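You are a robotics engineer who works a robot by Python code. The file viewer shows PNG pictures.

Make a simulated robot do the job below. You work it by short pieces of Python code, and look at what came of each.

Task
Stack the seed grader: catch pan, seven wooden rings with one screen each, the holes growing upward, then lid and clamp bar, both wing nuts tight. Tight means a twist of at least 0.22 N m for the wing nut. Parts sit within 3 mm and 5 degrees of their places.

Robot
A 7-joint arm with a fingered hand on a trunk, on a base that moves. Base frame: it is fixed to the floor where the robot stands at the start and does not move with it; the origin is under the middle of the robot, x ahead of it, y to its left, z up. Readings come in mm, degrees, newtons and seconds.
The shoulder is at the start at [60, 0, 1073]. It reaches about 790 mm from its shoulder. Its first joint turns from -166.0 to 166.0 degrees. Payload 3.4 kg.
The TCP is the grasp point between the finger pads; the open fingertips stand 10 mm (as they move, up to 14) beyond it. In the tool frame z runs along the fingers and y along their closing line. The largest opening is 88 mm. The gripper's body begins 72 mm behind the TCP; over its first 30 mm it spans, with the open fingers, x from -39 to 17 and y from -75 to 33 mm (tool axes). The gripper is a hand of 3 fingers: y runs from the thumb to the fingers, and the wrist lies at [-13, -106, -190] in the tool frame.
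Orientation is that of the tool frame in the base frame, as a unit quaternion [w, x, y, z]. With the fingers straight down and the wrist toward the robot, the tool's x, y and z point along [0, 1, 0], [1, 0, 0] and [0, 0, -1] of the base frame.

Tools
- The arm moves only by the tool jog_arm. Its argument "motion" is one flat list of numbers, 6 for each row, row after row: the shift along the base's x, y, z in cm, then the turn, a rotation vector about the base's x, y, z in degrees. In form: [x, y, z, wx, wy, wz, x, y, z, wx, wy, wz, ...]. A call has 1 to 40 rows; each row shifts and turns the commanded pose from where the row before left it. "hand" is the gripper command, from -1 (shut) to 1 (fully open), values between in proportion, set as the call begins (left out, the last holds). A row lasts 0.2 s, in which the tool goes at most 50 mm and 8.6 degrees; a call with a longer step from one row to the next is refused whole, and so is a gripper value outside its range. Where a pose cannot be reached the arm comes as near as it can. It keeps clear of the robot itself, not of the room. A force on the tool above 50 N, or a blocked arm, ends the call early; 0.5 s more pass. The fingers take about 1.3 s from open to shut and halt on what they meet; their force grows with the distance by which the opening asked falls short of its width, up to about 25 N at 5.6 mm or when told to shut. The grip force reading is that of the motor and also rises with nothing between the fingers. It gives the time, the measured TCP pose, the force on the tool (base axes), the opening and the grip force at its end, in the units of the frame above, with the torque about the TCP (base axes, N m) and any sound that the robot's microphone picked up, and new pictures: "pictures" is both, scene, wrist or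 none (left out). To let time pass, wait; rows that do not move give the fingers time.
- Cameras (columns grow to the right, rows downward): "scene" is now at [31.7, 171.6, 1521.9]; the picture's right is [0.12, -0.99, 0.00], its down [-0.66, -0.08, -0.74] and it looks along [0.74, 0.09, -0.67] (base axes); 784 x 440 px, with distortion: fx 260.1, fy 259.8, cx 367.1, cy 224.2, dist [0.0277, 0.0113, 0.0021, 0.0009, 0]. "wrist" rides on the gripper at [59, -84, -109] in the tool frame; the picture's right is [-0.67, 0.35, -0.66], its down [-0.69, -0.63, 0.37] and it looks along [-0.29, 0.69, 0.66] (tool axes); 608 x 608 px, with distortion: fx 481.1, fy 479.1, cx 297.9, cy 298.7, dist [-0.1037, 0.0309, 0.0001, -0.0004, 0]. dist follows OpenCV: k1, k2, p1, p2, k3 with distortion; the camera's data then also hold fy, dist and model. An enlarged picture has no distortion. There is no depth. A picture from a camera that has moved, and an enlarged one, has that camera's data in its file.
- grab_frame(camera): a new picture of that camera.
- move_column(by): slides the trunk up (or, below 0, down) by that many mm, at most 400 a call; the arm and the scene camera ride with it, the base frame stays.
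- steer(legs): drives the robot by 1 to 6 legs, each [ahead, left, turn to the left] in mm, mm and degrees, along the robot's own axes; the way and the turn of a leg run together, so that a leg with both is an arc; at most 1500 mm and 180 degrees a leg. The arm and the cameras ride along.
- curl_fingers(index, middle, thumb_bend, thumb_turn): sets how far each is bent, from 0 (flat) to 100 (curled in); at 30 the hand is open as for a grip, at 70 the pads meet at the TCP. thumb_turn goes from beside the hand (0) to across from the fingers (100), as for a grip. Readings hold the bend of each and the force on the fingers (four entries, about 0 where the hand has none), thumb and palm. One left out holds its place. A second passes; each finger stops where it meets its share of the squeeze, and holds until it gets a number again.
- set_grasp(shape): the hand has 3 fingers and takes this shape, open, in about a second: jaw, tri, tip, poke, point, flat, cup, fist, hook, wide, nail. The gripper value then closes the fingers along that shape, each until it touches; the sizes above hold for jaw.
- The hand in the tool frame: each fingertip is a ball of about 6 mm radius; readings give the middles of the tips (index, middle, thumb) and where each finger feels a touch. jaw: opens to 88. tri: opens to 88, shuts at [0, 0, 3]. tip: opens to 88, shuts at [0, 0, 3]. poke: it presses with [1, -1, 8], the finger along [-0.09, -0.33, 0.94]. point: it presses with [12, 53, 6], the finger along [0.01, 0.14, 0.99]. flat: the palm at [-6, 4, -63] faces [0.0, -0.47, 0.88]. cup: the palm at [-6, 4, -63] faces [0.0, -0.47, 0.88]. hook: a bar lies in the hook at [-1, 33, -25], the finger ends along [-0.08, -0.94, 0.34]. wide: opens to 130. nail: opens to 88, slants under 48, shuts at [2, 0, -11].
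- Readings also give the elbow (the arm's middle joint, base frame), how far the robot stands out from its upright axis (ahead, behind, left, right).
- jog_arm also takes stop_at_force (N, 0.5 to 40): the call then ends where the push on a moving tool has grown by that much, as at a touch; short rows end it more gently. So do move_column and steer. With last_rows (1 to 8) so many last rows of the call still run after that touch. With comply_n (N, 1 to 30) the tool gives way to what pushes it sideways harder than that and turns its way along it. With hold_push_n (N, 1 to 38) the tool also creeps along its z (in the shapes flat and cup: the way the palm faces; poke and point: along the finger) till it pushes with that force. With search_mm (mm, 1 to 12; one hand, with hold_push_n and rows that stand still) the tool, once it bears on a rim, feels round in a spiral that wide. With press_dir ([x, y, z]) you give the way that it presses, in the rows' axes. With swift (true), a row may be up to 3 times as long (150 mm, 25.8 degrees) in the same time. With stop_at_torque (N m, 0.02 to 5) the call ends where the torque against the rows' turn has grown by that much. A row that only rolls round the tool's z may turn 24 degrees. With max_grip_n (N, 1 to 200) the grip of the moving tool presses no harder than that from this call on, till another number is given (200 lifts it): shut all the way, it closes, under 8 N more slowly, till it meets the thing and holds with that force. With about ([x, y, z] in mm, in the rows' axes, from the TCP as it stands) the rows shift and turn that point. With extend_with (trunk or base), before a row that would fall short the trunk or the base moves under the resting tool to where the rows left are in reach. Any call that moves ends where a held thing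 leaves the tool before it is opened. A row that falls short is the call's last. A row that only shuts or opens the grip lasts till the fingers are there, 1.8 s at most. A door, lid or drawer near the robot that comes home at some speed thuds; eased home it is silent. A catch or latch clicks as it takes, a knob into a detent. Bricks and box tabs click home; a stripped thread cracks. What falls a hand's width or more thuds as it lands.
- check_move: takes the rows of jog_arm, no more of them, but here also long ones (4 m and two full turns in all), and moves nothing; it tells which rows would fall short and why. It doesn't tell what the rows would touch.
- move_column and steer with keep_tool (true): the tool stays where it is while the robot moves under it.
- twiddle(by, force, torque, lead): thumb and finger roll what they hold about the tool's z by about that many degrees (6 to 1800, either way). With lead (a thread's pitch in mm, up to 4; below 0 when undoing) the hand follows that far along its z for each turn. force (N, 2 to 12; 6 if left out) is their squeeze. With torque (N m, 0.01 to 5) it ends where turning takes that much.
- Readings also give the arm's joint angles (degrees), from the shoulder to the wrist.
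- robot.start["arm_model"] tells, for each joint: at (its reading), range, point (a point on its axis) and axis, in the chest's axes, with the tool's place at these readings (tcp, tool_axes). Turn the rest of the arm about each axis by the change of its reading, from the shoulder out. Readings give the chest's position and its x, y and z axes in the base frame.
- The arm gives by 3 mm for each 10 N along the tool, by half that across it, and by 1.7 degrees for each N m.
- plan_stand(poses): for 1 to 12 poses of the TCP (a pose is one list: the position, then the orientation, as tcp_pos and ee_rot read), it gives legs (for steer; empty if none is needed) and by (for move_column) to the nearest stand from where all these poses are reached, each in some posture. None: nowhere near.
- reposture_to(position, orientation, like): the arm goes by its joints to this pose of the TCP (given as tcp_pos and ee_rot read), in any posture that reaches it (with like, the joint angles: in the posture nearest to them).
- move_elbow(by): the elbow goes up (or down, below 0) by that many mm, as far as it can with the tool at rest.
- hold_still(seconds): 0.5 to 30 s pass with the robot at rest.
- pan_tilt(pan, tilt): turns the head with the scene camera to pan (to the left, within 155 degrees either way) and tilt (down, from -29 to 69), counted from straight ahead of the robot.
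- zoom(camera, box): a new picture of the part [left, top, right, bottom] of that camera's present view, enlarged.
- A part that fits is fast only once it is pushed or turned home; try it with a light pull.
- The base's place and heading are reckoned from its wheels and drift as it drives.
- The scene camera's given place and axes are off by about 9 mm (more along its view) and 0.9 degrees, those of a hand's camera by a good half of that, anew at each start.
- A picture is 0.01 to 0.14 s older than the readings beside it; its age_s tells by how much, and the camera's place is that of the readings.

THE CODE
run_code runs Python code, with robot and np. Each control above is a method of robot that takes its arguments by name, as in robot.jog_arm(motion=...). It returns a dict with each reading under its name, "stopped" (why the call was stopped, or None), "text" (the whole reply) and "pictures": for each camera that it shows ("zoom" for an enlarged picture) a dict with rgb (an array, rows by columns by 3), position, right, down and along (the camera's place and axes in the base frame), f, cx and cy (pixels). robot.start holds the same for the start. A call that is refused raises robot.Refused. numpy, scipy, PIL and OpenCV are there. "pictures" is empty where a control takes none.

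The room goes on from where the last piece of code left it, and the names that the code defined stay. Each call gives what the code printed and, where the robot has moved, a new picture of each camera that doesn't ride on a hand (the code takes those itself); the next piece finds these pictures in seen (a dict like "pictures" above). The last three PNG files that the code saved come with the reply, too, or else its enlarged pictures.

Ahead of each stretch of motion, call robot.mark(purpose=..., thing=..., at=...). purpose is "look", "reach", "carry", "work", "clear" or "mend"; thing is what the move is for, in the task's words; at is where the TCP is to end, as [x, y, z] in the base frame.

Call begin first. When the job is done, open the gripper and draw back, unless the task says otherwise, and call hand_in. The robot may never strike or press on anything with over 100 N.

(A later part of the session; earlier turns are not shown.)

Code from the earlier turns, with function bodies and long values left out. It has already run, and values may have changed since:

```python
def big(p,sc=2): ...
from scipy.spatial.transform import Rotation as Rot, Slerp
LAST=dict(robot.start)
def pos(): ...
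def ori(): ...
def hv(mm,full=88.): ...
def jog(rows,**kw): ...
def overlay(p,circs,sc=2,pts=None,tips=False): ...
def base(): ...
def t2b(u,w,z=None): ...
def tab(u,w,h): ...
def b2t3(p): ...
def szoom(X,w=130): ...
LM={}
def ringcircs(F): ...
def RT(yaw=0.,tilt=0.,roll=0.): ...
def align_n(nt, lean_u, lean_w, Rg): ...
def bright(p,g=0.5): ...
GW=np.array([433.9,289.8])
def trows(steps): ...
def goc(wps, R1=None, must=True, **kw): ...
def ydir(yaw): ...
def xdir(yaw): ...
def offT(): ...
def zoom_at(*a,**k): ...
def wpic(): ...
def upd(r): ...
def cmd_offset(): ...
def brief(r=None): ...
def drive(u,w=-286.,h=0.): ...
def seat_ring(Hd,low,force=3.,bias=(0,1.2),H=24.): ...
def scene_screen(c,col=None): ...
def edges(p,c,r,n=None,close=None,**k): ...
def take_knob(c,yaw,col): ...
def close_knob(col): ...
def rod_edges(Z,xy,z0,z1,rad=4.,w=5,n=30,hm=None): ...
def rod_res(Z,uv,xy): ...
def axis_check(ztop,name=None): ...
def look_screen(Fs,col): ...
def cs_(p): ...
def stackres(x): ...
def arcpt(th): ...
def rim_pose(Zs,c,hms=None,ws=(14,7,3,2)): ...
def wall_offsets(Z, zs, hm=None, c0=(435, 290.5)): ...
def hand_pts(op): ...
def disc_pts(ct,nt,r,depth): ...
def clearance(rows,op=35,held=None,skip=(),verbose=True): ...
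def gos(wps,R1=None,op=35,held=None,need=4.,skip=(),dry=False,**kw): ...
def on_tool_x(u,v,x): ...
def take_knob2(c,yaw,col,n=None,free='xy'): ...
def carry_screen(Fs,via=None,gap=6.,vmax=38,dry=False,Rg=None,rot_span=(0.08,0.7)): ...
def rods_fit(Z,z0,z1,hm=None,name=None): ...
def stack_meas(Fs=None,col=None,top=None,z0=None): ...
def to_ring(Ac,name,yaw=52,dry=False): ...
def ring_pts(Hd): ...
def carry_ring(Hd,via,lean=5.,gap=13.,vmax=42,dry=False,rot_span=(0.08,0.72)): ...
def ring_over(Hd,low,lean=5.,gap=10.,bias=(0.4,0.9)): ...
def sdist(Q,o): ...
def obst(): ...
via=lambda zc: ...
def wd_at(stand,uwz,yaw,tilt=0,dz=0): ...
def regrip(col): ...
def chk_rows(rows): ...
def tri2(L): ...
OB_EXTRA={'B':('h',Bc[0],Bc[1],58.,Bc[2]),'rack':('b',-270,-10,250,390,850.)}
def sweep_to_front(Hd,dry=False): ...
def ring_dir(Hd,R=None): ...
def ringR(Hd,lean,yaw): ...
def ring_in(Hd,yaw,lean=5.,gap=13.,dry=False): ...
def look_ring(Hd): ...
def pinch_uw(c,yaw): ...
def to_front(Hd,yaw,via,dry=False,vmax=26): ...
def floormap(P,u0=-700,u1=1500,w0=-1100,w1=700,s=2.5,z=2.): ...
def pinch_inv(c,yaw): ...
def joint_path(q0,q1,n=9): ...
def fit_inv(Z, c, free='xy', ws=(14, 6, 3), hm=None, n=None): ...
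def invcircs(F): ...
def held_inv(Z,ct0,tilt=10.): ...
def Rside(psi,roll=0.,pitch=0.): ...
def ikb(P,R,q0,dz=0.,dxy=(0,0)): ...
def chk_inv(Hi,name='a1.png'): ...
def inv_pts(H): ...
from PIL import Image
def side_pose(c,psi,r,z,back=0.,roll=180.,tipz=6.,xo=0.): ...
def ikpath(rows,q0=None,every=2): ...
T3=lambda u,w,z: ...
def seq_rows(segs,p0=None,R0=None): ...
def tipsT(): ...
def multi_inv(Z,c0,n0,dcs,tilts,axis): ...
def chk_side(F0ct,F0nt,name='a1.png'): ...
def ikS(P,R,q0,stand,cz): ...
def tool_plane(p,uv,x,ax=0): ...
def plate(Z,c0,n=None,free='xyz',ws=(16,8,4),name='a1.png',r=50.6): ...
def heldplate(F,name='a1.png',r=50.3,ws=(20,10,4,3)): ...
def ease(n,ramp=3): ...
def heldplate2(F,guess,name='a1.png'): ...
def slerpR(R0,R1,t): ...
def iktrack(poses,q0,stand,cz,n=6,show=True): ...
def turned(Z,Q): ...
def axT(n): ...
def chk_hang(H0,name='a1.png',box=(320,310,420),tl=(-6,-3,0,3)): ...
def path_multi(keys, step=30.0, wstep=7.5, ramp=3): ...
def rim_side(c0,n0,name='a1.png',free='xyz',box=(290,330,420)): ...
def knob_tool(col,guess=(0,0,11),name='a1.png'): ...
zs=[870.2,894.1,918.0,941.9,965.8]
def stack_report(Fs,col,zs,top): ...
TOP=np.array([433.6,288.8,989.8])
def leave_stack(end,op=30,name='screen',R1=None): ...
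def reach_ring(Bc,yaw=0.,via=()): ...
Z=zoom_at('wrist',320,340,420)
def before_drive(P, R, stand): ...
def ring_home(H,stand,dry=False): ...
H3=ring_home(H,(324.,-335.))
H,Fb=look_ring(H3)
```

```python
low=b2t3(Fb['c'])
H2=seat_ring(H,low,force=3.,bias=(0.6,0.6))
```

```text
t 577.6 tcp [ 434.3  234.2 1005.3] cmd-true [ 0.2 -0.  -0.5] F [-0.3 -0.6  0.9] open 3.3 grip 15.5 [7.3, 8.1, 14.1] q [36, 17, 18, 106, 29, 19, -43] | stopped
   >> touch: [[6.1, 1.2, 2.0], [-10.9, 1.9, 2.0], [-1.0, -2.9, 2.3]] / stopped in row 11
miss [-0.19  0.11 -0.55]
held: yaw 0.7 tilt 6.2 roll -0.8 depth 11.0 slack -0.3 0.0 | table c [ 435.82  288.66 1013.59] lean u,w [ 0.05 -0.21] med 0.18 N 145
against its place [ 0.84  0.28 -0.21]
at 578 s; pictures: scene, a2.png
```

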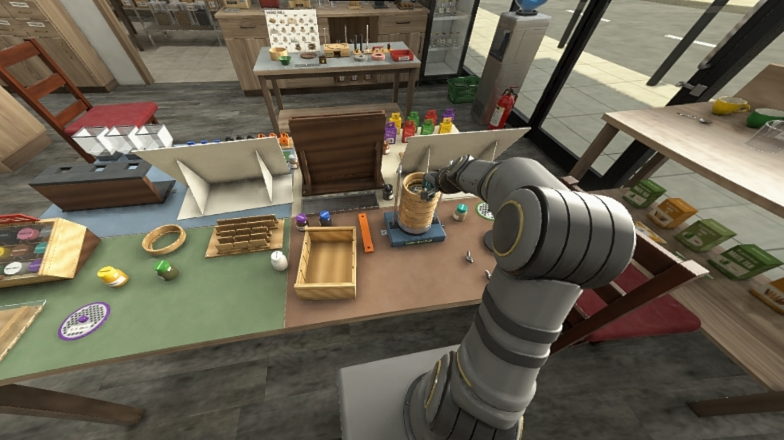

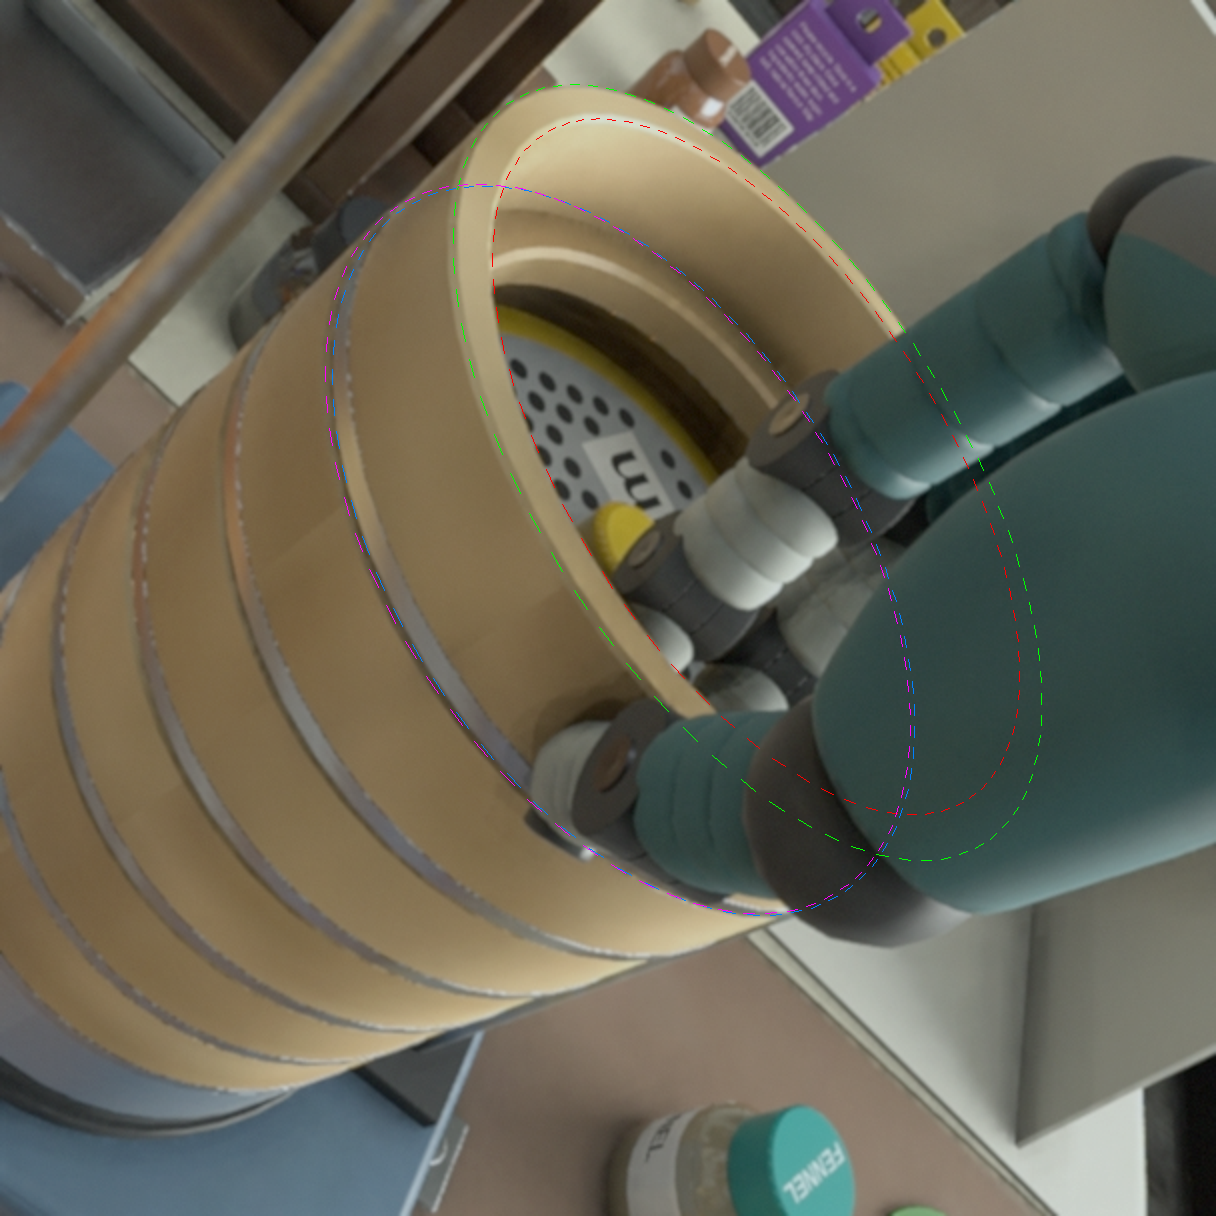

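```python
TOP[:]=[434.6,288.9,1013.7]; zs.append(989.8)
stand=(-400.,-325.)
Pc,Rc0=before_drive(T3(-526,108,932),RT(0),stand); print(b2t3(Pc))
p=b2t3(pos())
rows=gos([T3(p[0],p[1],TOP[2]+28),T3(p[0]-10,185,TOP[2]+31),Pc],Rc0,op=32,skip=('stack',),vmax=40,acc=9,blend=[14,30],rot_span=(0.3,1),dry=True)
ikpath(rows,every=3)
```

```text
[187.96 116.   932.  ]
clearance (13 rows): 
every row is in reach
wrist distance 293.0 405.0
0 [ 434.  234. 1011.] [36, 16, 18, 106, 28, 20, -42] err 0.0 wrist [ 450.  108. 1187.] elbow [ 375. -165. 1319.]
3 [ 421.  192. 1042.] [38, 4, 18, 114, 33, 24, -44] err 0.0 wrist [ 437.   66. 1219.] elbow [ 346. -210. 1335.]
6 [323. 155. 996.] [32, -2, 28, 129, 17, 12, -18] err 0.0 wrist [ 338.   36. 1178.] elbow [ 322. -231. 1339.]
9 [227. 127. 951.] [30, 3, 45, 133, -60, 14, 71] err 0.0 wrist [ 242.   18. 1138.] elbow [ 322. -210. 1336.]
12 [188. 116. 932.] [20, 9, 44, 132, -74, 20, 89] err 0.0 wrist [ 203.   10. 1122.] elbow [ 323. -188. 1331.]
at 578 s; pictures: scene
```

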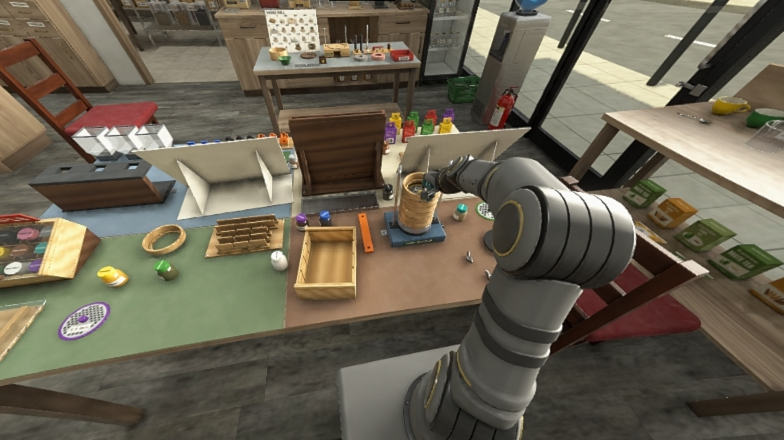

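```python
q0=np.array(LAST['joint angles'])
def sim(keys,q=None,n=6):
    q=q0.copy() if q is None else q; p=pos(); R=ori(); out=[]
    for P1,R1 in keys:
        S=Slerp([0,1],Rot.from_matrix([R,R1])); mn=99
        for t in np.linspace(0,1,n+1)[1:]:
            o=ikb(p+(P1-p)*t,S(t).as_matrix(),q); q=np.array(o[0] if isinstance(o,tuple) else o); mn=min(mn,abs(q[5]))
        out.append((q.round().astype(int).tolist(),round(mn))); p,R=P1,R1
    return out
for st,yaw in [((-400,-325),0),((-400,-360),20),((-400,-400),20),((-450,-360),10),((-450,-400),0),((-560,-335),0),((-560,-400),0)]:
    k=[(T3(430,185,1043),RT(0))]+[before_drive(T3(-526,115,z),RT(yaw),st) for z in (932,812,932)]+[before_drive(T3(434,165,1045),RT(0),(345,-313))]
    print(st,yaw); 
    for o in sim(k): print('   ',o)
print(LAST['trunk travel left (down, up)'])
```

```text
(-400, -325) 0
    ([33, 6, 13, 109, 20, 31, -33], 21)
    ([-2, 8, 22, 131, -69, 17, 85], 13)
    ([31, 50, 54, 129, -126, 46, 118], 17)
    ([46, 23, 74, 131, -87, 33, 93], 33)
    ([97, 39, 99, 115, -54, 41, 24], 24)
(-400, -360) 20
    ([33, 6, 13, 109, 20, 31, -33], 21)
    ([1, 14, 16, 123, 4, 7, -11], 7)
    ([-3, 35, 11, 122, 2, -13, -12], 0)
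    ([1, 14, 16, 123, 4, 7, -11], 0)
    ([34, 0, 17, 115, 21, 30, -33], 10)
(-400, -400) 20
    ([33, 6, 13, 109, 20, 31, -33], 21)
    ([0, 21, 14, 113, 1, 10, -10], 10)
    ([-3, 40, 10, 112, 0, -8, -11], 1)
    ([1, 21, 14, 113, 1, 10, -10], 1)
    ([34, 0, 17, 115, 21, 30, -33], 12)
(-450, -360) 10
    ([33, 6, 13, 109, 20, 31, -33], 21)
    ([-1, 11, 8, 126, -4, 6, 2], 6)
    ([-8, 33, 0, 125, -4, -15, 2], 2)
    ([0, 11, 8, 126, -5, 6, 2], 2)
    ([34, 0, 16, 115, 21, 30, -33], 9)
(-450, -400) 0
    ([33, 6, 13, 109, 20, 31, -33], 21)
    ([-16, 18, -6, 117, -28, 10, 37], 10)
    ([-33, 41, -25, 115, -26, -10, 46], 1)
    ([-14, 18, -4, 117, -30, 10, 39], 1)
    ([35, 0, 18, 115, 21, 30, -33], 12)
(-560, -335) 0
    ([33, 6, 13, 109, 20, 31, -33], 21)
    ([32, 6, 24, 133, 35, 5, -43], 5)
    ([47, 38, 38, 131, 26, -21, -50], 1)
    ([32, 6, 24, 133, 35, 5, -43], 1)
    ([33, 0, 15, 115, 21, 30, -33], 10)
(-560, -400) 0
    ([33, 6, 13, 109, 20, 31, -33], 21)
    ([17, 18, 11, 117, 10, 9, -17], 9)
    ([20, 38, 14, 116, 8, -10, -20], 1)
    ([17, 18, 11, 117, 10, 9, -18], 1)
    ([32, 0, 15, 115, 21, 30, -33], 12)
[-552.0, 38.0]
at 578 s; pictures: none, as the robot has not moved
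```

```python
stand=(-400.,-360.)
Pc,Rc0=before_drive(T3(-526,105,932),RT(20),stand); print(b2t3(Pc))
p=b2t3(pos())
robot.mark(purpose='clear',thing='sixth wooden ring',at=[float(x) for x in Pc])
r=gos([T3(p[0],p[1],TOP[2]+28),T3(p[0]-10,185,TOP[2]+31),Pc],Rc0,op=32,skip=('stack',),vmax=40,acc=9,blend=[14,30],rot_span=(0.3,1),pre=3,hand=hv(32,130)); brief()
Z=szoom(t2b(434,289,960),110); big(Z['rgb']).save('a1.png') if False else Image.fromarray(Z['rgb']).save('a1.png')
```

```text
[187.11 147.99 932.  ]
clearance (13 rows): 
t 582.6 tcp [188.  150.  933.6] cmd-true [-1.  -1.8 -1.3] F [-0.7 -0.6  0.4] open 31.7 grip 0.0 [0.0, 0.0, 0.1] q [-1, 12, 14, 125, 9, 6, -15]
at 583 s; pictures: scene, a1.png
```

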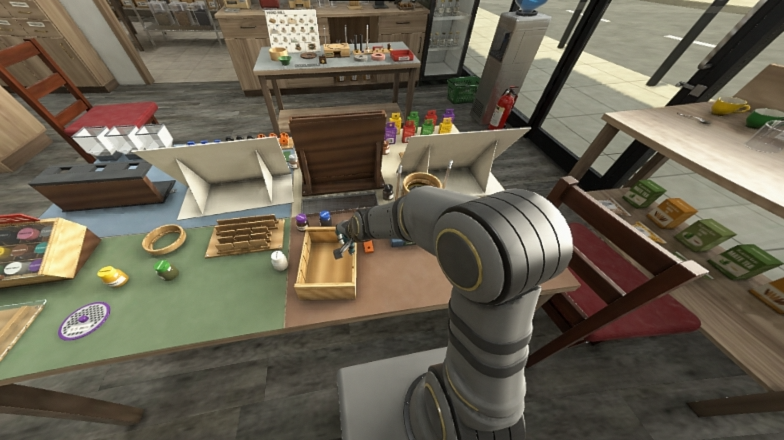

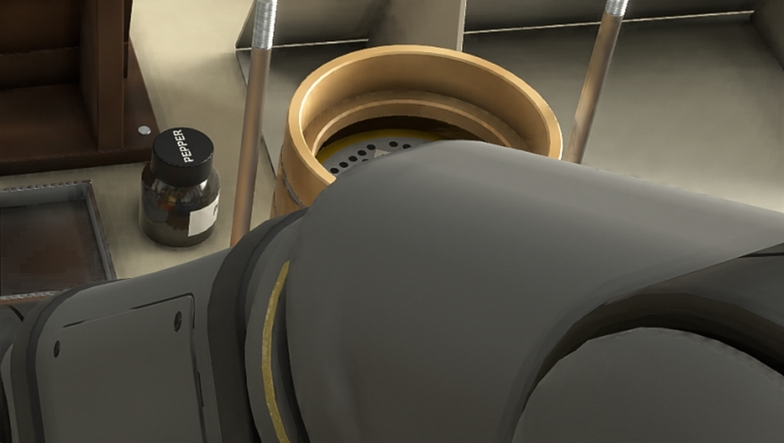

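```python
robot.mark(purpose='reach',thing='5.5 mm screen',at=[float(x) for x in T3(-526,115,812)])
drive(*stand)
col=dict(chan=[0.5,-1,0.5],sign=1)
c=scene_screen((-526.4+4.7,115.4-0.8),col); print(c)
Z=szoom(t2b(c[0],c[1],803),90); Image.fromarray(Z['rgb']).save('a1.png')
```

```text
[[-36.9, 726.0, -1.52]]
t 586.6 tcp [-517.   113.7  933.3] cmd-true [ 0.3 -0.6 -0. ] F [-0.4  0.2 -0.7] open 31.7 grip 0.0 [0.0, 0.1, 0.0] q [-1, 12, 14, 125, 9, 6, -15] 
reloc: turn -0.46, shift at grader [ 3.11 -2.77] inliers 8/8 fennel(0.1,0.5) s7(-0.6,0.4) s5(0.1,0.3) pepper(-0.4,0.0) boxc(0.4,0.2) basec(1.5,-1.3) sheetc(-0.7,-0.3) nut2(-0.4,0.1)
robot in table frame [-397.68 -362.47] heading -0.6
 c [  690.31 -1065.8    802.4 ] r 44.31 tilt [0. 0.] med 0.26 inl 1.00 N 180
[-526.26  115.1   802.4 ]
at 587 s; pictures: scene, a1.png
```

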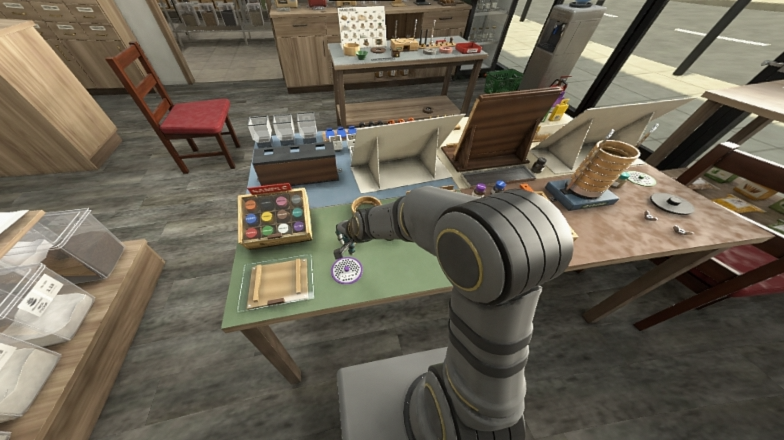

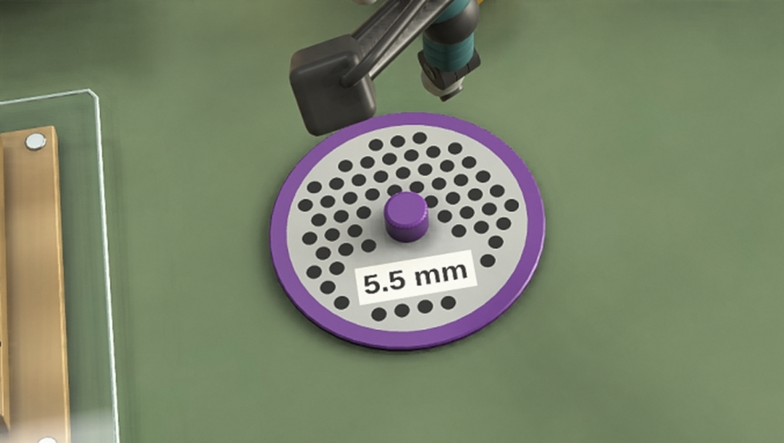

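```python
LM.pop('s5',None)
yaw=20.
pu=c[:2]-0.7*xdir(yaw)-0.8*ydir(yaw)
r=gos([T3(*pu,870),T3(*pu,821)],RT(yaw),op=32,vmax=28,acc=6,blend=25,need=4); brief()
F=knob_tool(col,guess=ori().T@(t2b(*c)-pos())); print(LAST['fingertips'])
```

```text
clearance (9 rows): table 9.0 (row 8, pt 16)
t 588.7 tcp [-524.7  114.5  819.6] cmd-true [-0.8  0.   1.4] F [ 0.1 -0.1  0.1] open 31.7 grip 0.1 [0.0, 0.0, 0.0] q [-2, 34, 13, 122, 6, -12, -16] 
screen: tool [ 0.38  2.04 17.39] table [-525.68  116.27  802.21] lean u,w [-0.08 -0.08] med 0.00 inl 1.00 N 141
[[4.9, 22.0, 2.9], [-9.6, 21.7, 3.6], [-0.2, -23.3, 2.2]]
at 589 s; pictures: scene, a1.png
```

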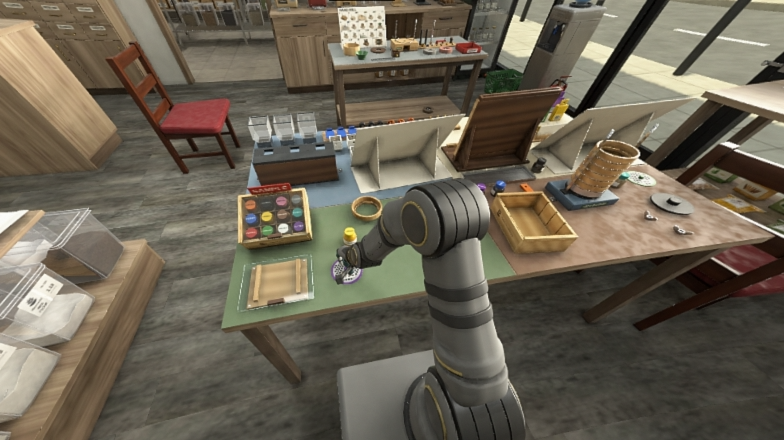

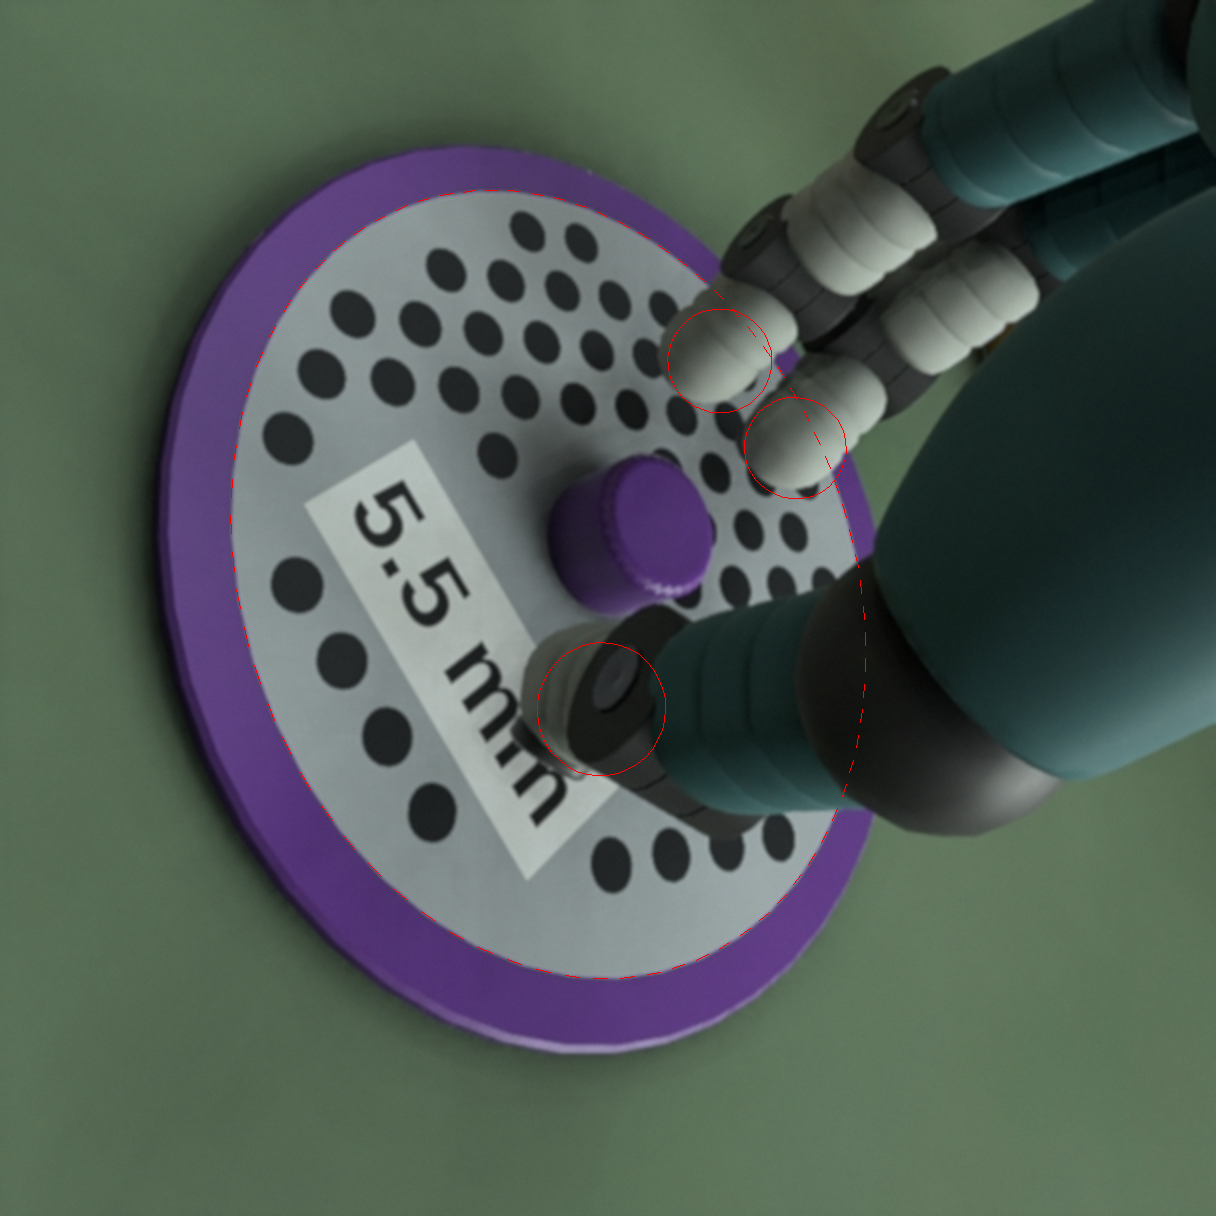

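```python
k=F['tool']; o=offT(); e=(k[0]-0.7)*xdir(yaw)+(k[1]-0.8)*ydir(yaw)-0.5*o[:2]
jog(trows([(e[0]*.6,e[1]*.6,-2.2),(e[0]*.4,e[1]*.4,-2.2)]+[(0,0,-1.4)]*5+[(0,0,0.4)]),stop_at_force=2.2,last_rows=1); brief()
F=knob_tool(col,guess=(k[0],1,11))
```

```text
t 591.0 tcp [-525.7  116.2  814.1] cmd-true [ 0.7 -0.6  0.1] F [-0.7  0.3  0.4] open 31.7 grip 0.1 [0.1, 0.0, 0.0] q [-2, 35, 13, 122, 5, -13, -16] 
   >> a touch in row 6; it went on from row 8
screen: tool [ 1.09  0.72 11.07] table [-526.94  116.51  803.07] lean u,w [-0.05 -0.04] med 0.00 inl 1.00 N 136
at 591 s; pictures: scene, a1.png
```

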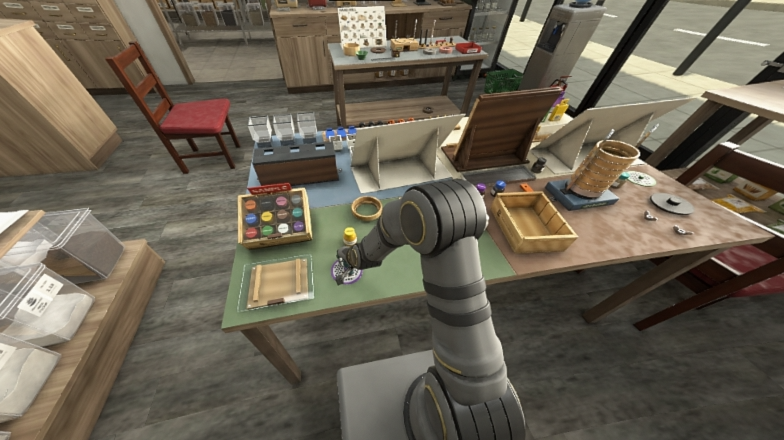

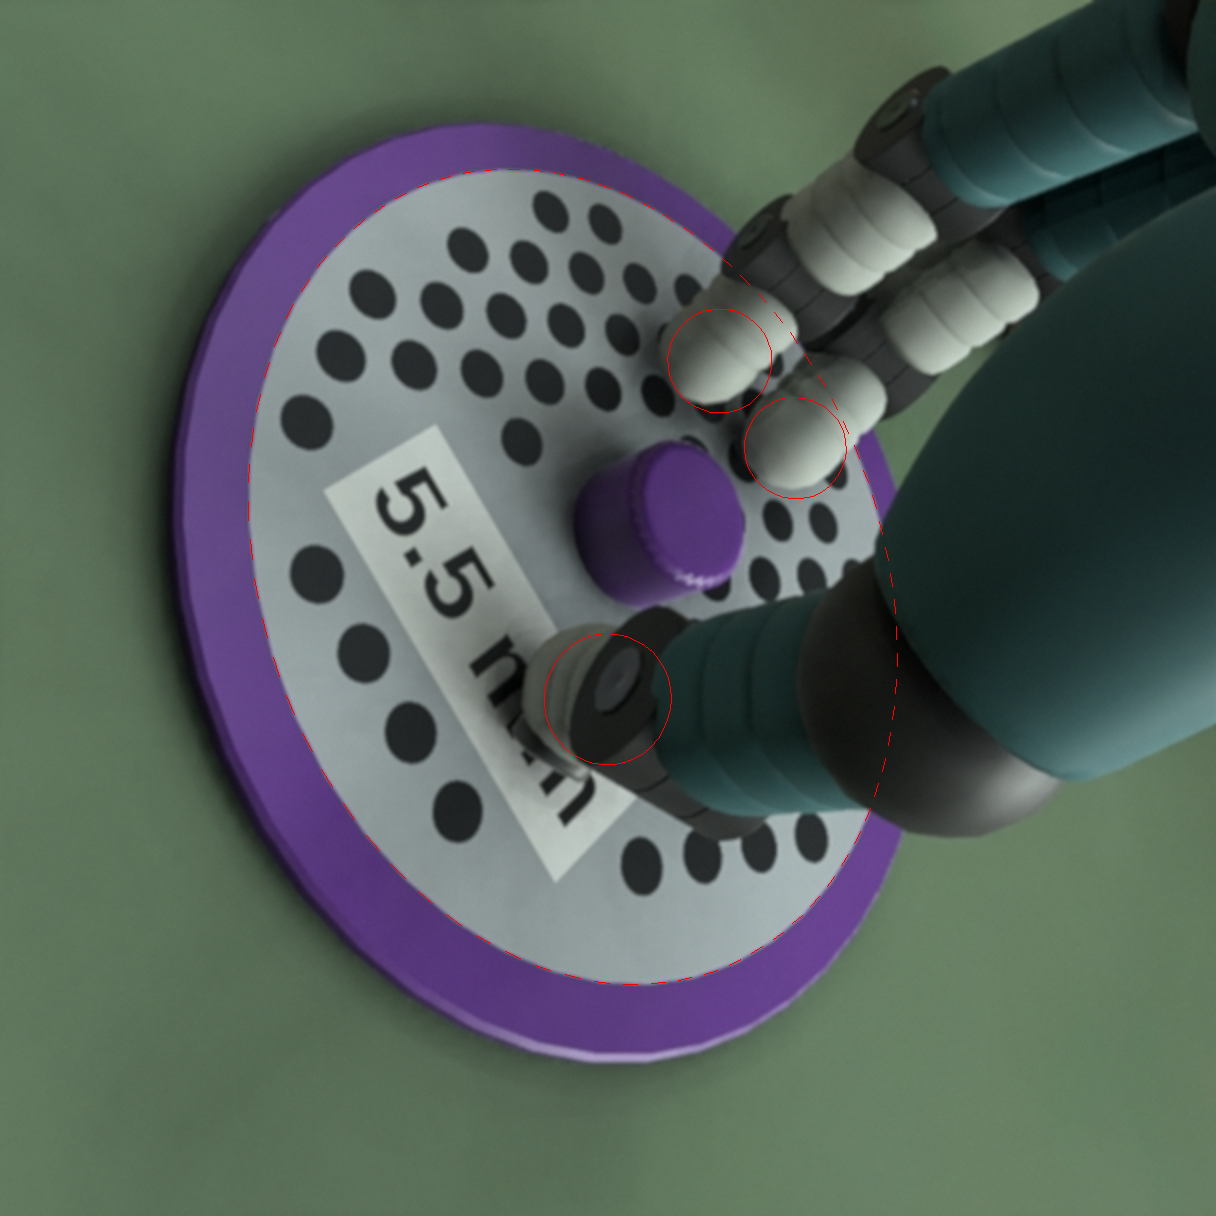

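```python
jog(trows([(0,0,0.15),(0,0,0.15),(0,0,0),(0,0,0)]),hand=-1,max_grip_n=8); brief(); print(LAST['fingertips'])
F=knob_tool(col,guess=(0,1,11))
robot.mark(purpose='carry',thing='5.5 mm screen',at=[float(x) for x in T3(434,288,1007)])
if -1.6<F['tool'][0]<1.4 and LAST['grip_width']>9:
    jog(trows([(0,0,3),(0,0,6),(0,0,8),(0,0,6)])); brief(); print(LAST['fingertips'])
    Fs=knob_tool(col,guess=F['tool'],name='a2.png')
```

```text
t 593.3 tcp [-526.   115.6  815.2] cmd-true [ 0.8  0.1 -0.7] F [ 0.4 -0.  -0.1] open 6.0 grip 6.8 [5.5, 2.4, 7.2] q [-2, 35, 13, 122, 5, -13, -16] 
   >> mean force: [-0.22, 0.28, 0.14] / touch: [[3.7, 8.8, 3.4], [-6.1, 5.9, 3.6], [-0.9, -6.2, 2.6]]
[[5.8, 11.1, 4.6], [-8.8, 9.8, 3.0], [0.5, -11.3, 2.4]]
screen: tool [ 0.98  1.23 11.38] table [-527.29  116.46  803.83] lean u,w [-0.75  0.04] med 0.00 inl 1.00 N 136
at 593 s; pictures: scene, a1.png
```

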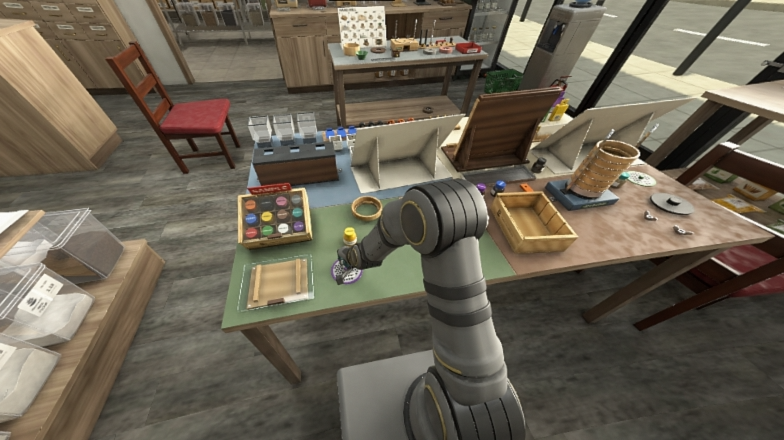

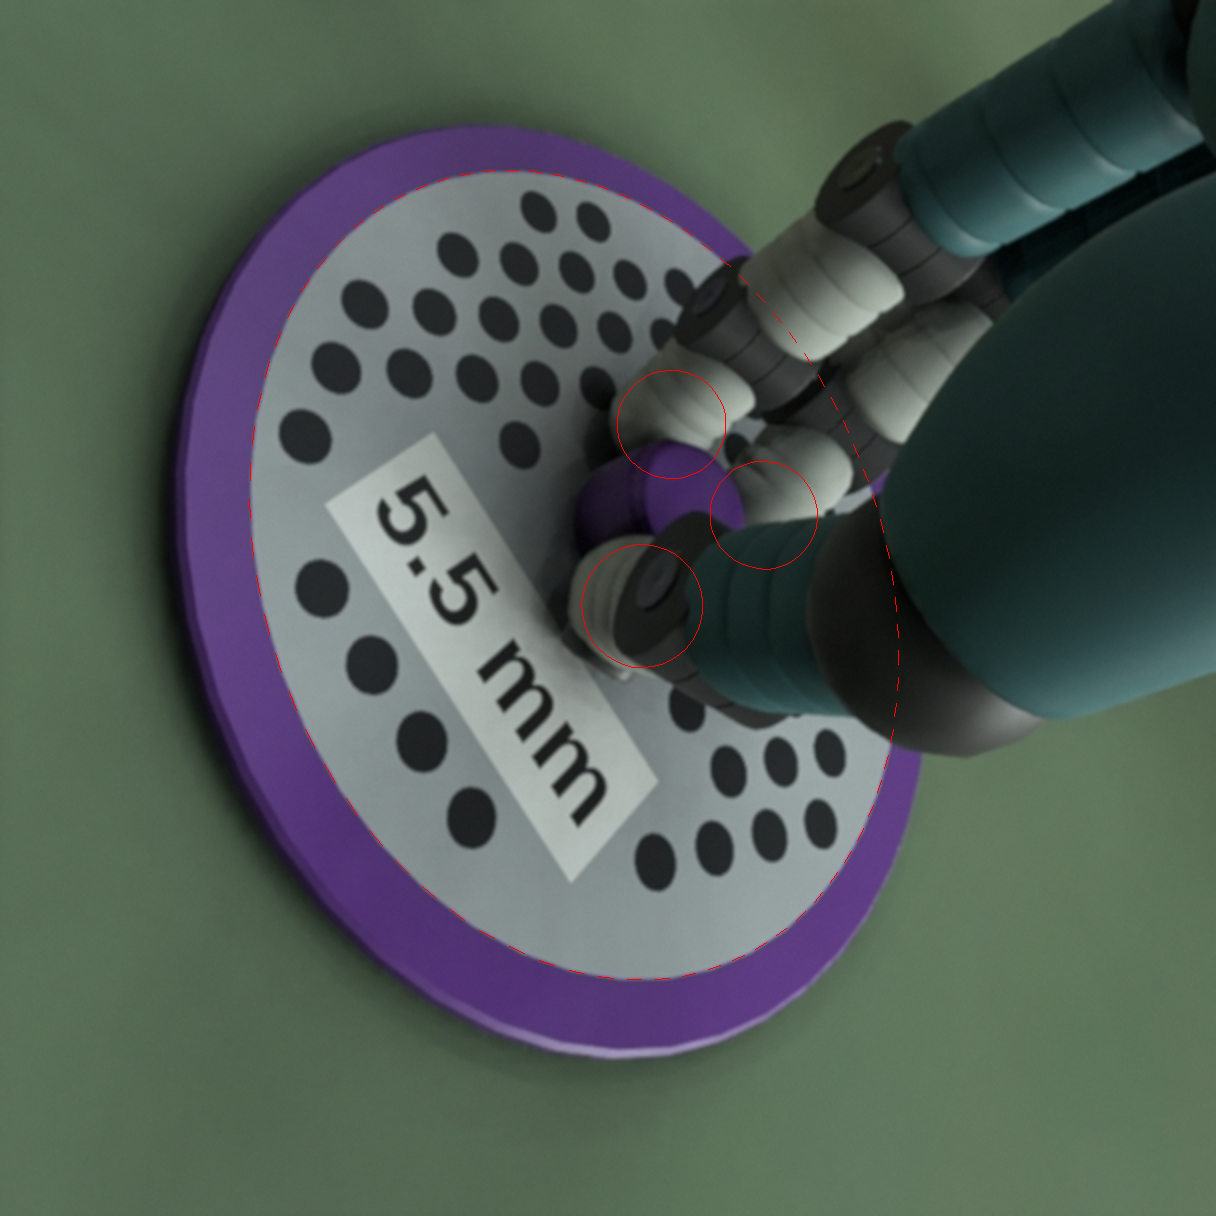

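```python
jog(trows([(0,0,3),(0,0,6),(0,0,8),(0,0,6)])); brief(); print(LAST['fingertips'])
Fs=knob_tool(col,guess=F['tool'],name='a2.png')
```

```text
t 594.6 tcp [-526.6  116.7  836.6] cmd-true [ 1.4 -1.   0.9] F [-0.4  0.1 -0.5] open 6.3 grip 6.7 [5.7, 2.4, 7.3] q [-3, 31, 13, 123, 6, -10, -16] 
   >> touch: [[3.6, 7.8, 3.8], [-6.4, 6.2, 3.0], [-1.0, -7.5, 3.2]]
[[5.8, 11.1, 4.6], [-8.8, 9.8, 3.0], [0.5, -11.3, 2.4]]
screen: tool [ 0.79  1.23 11.31] table [-527.73  117.58  825.31] lean u,w [-2.02 -0.8 ] med 0.01 inl 1.00 N 135
at 595 s; pictures: scene, a2.png
```

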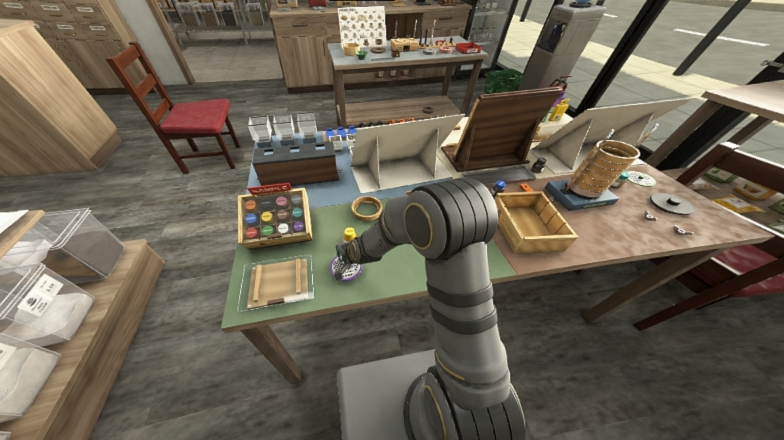

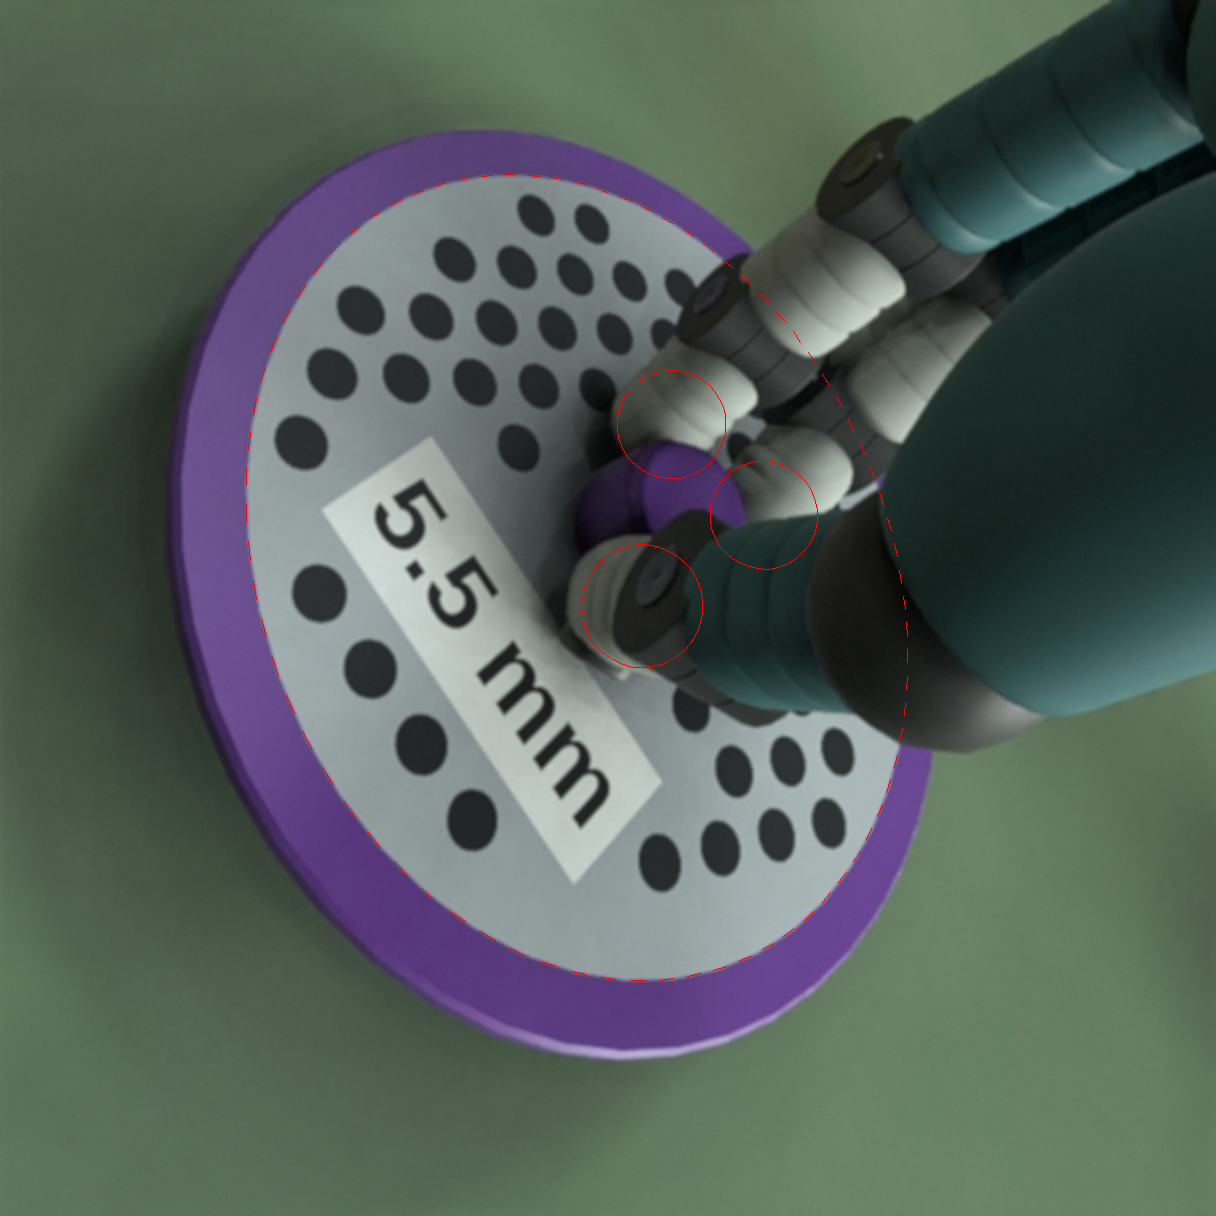

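```python
stand=(345.,-313.)
R1=align_n(Fs['nt'],0,0,RT())
Pc,Rc0=before_drive(T3(434,170,TOP[2]+34),R1,stand); p=b2t3(pos()); cc=b2t3(Pc); print(cc)
r=gos([T3(p[0]+10,p[1],p[2]+60),Pc],Rc0,op=12,held=disc_pts(Fs['tool'],Fs['nt'],50.5,2.),need=8,vmax=30,acc=5,blend=40,rot_span=(0.15,1.)); brief(); print(LAST['fingertips'])
Fs=knob_tool(col,guess=Fs['tool'],name='a2.png')
```

```text
[-303.21  119.61 1047.7 ]
clearance (17 rows): table 21.8 (row 0, pt 79)
t 598.3 tcp [-304.3  119.8 1048.2] cmd-true [ 1.1 -0.2 -0.4] F [ 1.4 -1.3 -1.2] open 4.7 grip 5.7 [5.0, 1.9, 6.0] q [49, 1, 30, 114, 23, 32, -34] 
   >> touch: [[3.7, 8.4, 4.4], [-5.7, 5.8, 4.0], [-0.5, -6.8, 2.9]]
[[5.8, 11.1, 4.6], [-10.6, 8.7, 3.6], [0.5, -11.3, 2.4]]
screen: tool [ 0.91  1.52 11.77] table [-305.56  121.34 1036.43] lean u,w [1.72 0.8 ] med 0.00 inl 1.00 N 136
at 598 s; pictures: scene, a2.png
```

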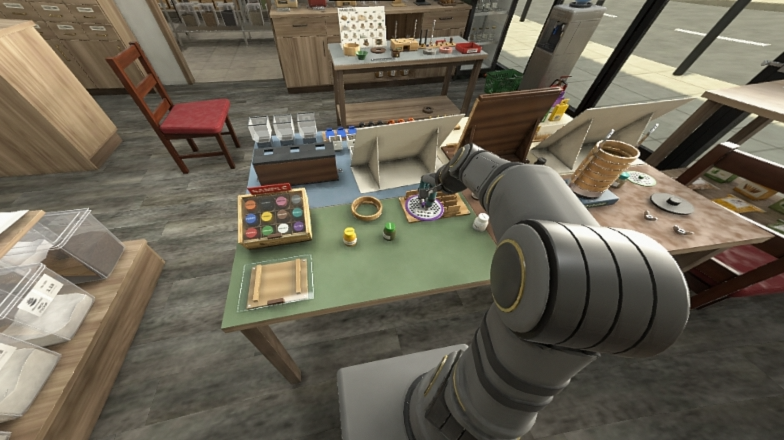

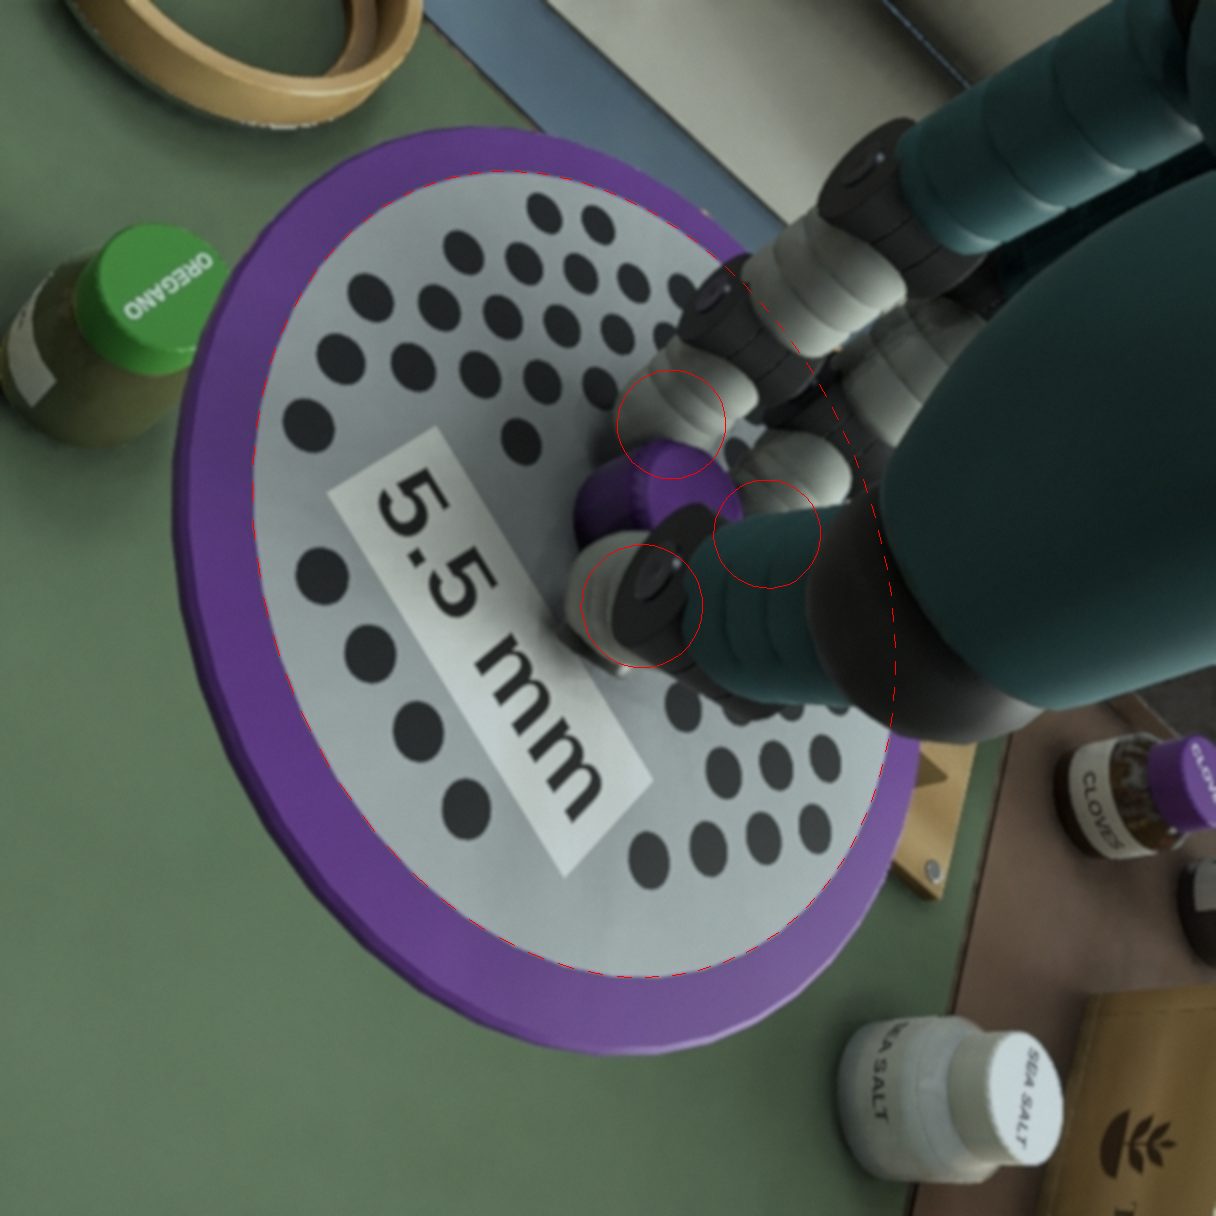

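```python
for i in range(2):
    r=upd(robot.hold_still(seconds=0.6)); brief(); print(LAST['fingertips'],LAST['bend'])
    Fs=knob_tool(col,guess=Fs['tool'],name='a2.png')
```

```text
t 598.9 tcp [-304.4  119.8 1048. ] cmd-true [ 1.3 -0.2 -0.3] F [-0.2  0.5 -0.5] open 4.7 grip 5.8 [5.0, 2.1, 6.0] q [49, 1, 30, 114, 23, 32, -34] 
   >> mean force: [0.24, 0.25, -0.15] / touch: [[4.5, 8.3, 3.6], [-6.5, 6.3, 3.9], [0.8, -7.5, 2.6]]
[[5.8, 11.1, 4.6], [-10.6, 8.7, 3.6], [0.5, -11.3, 2.4]] [64.0, 67.0, 68.0, 100.0]
screen: tool [ 0.91  1.53 11.79] table [-305.71  121.32 1036.3 ] lean u,w [1.72 0.81] med 0.01 inl 1.00 N 136
t 599.5 tcp [-304.4  119.8 1047.9] cmd-true [ 1.3 -0.2 -0.2] F [0.  0.6 0.6] open 4.7 grip 5.7 [5.0, 2.0, 6.0] q [49, 1, 30, 114, 23, 32, -34] 
   >> mean force: [0.19, 0.23, -0.34] / touch: [[4.2, 8.0, 3.8], [-5.9, 6.2, 3.7], [0.4, -6.6, 2.3]]
[[5.8, 11.1, 4.6], [-10.6, 8.7, 3.6], [0.5, -11.3, 2.4]] [64.0, 67.0, 68.0, 100.0]
screen: tool [ 0.91  1.53 11.77] table [-305.71  121.31 1036.21] lean u,w [1.71 0.81] med 0.00 inl 1.00 N 136
at 599 s; pictures: scene, a2.png
```

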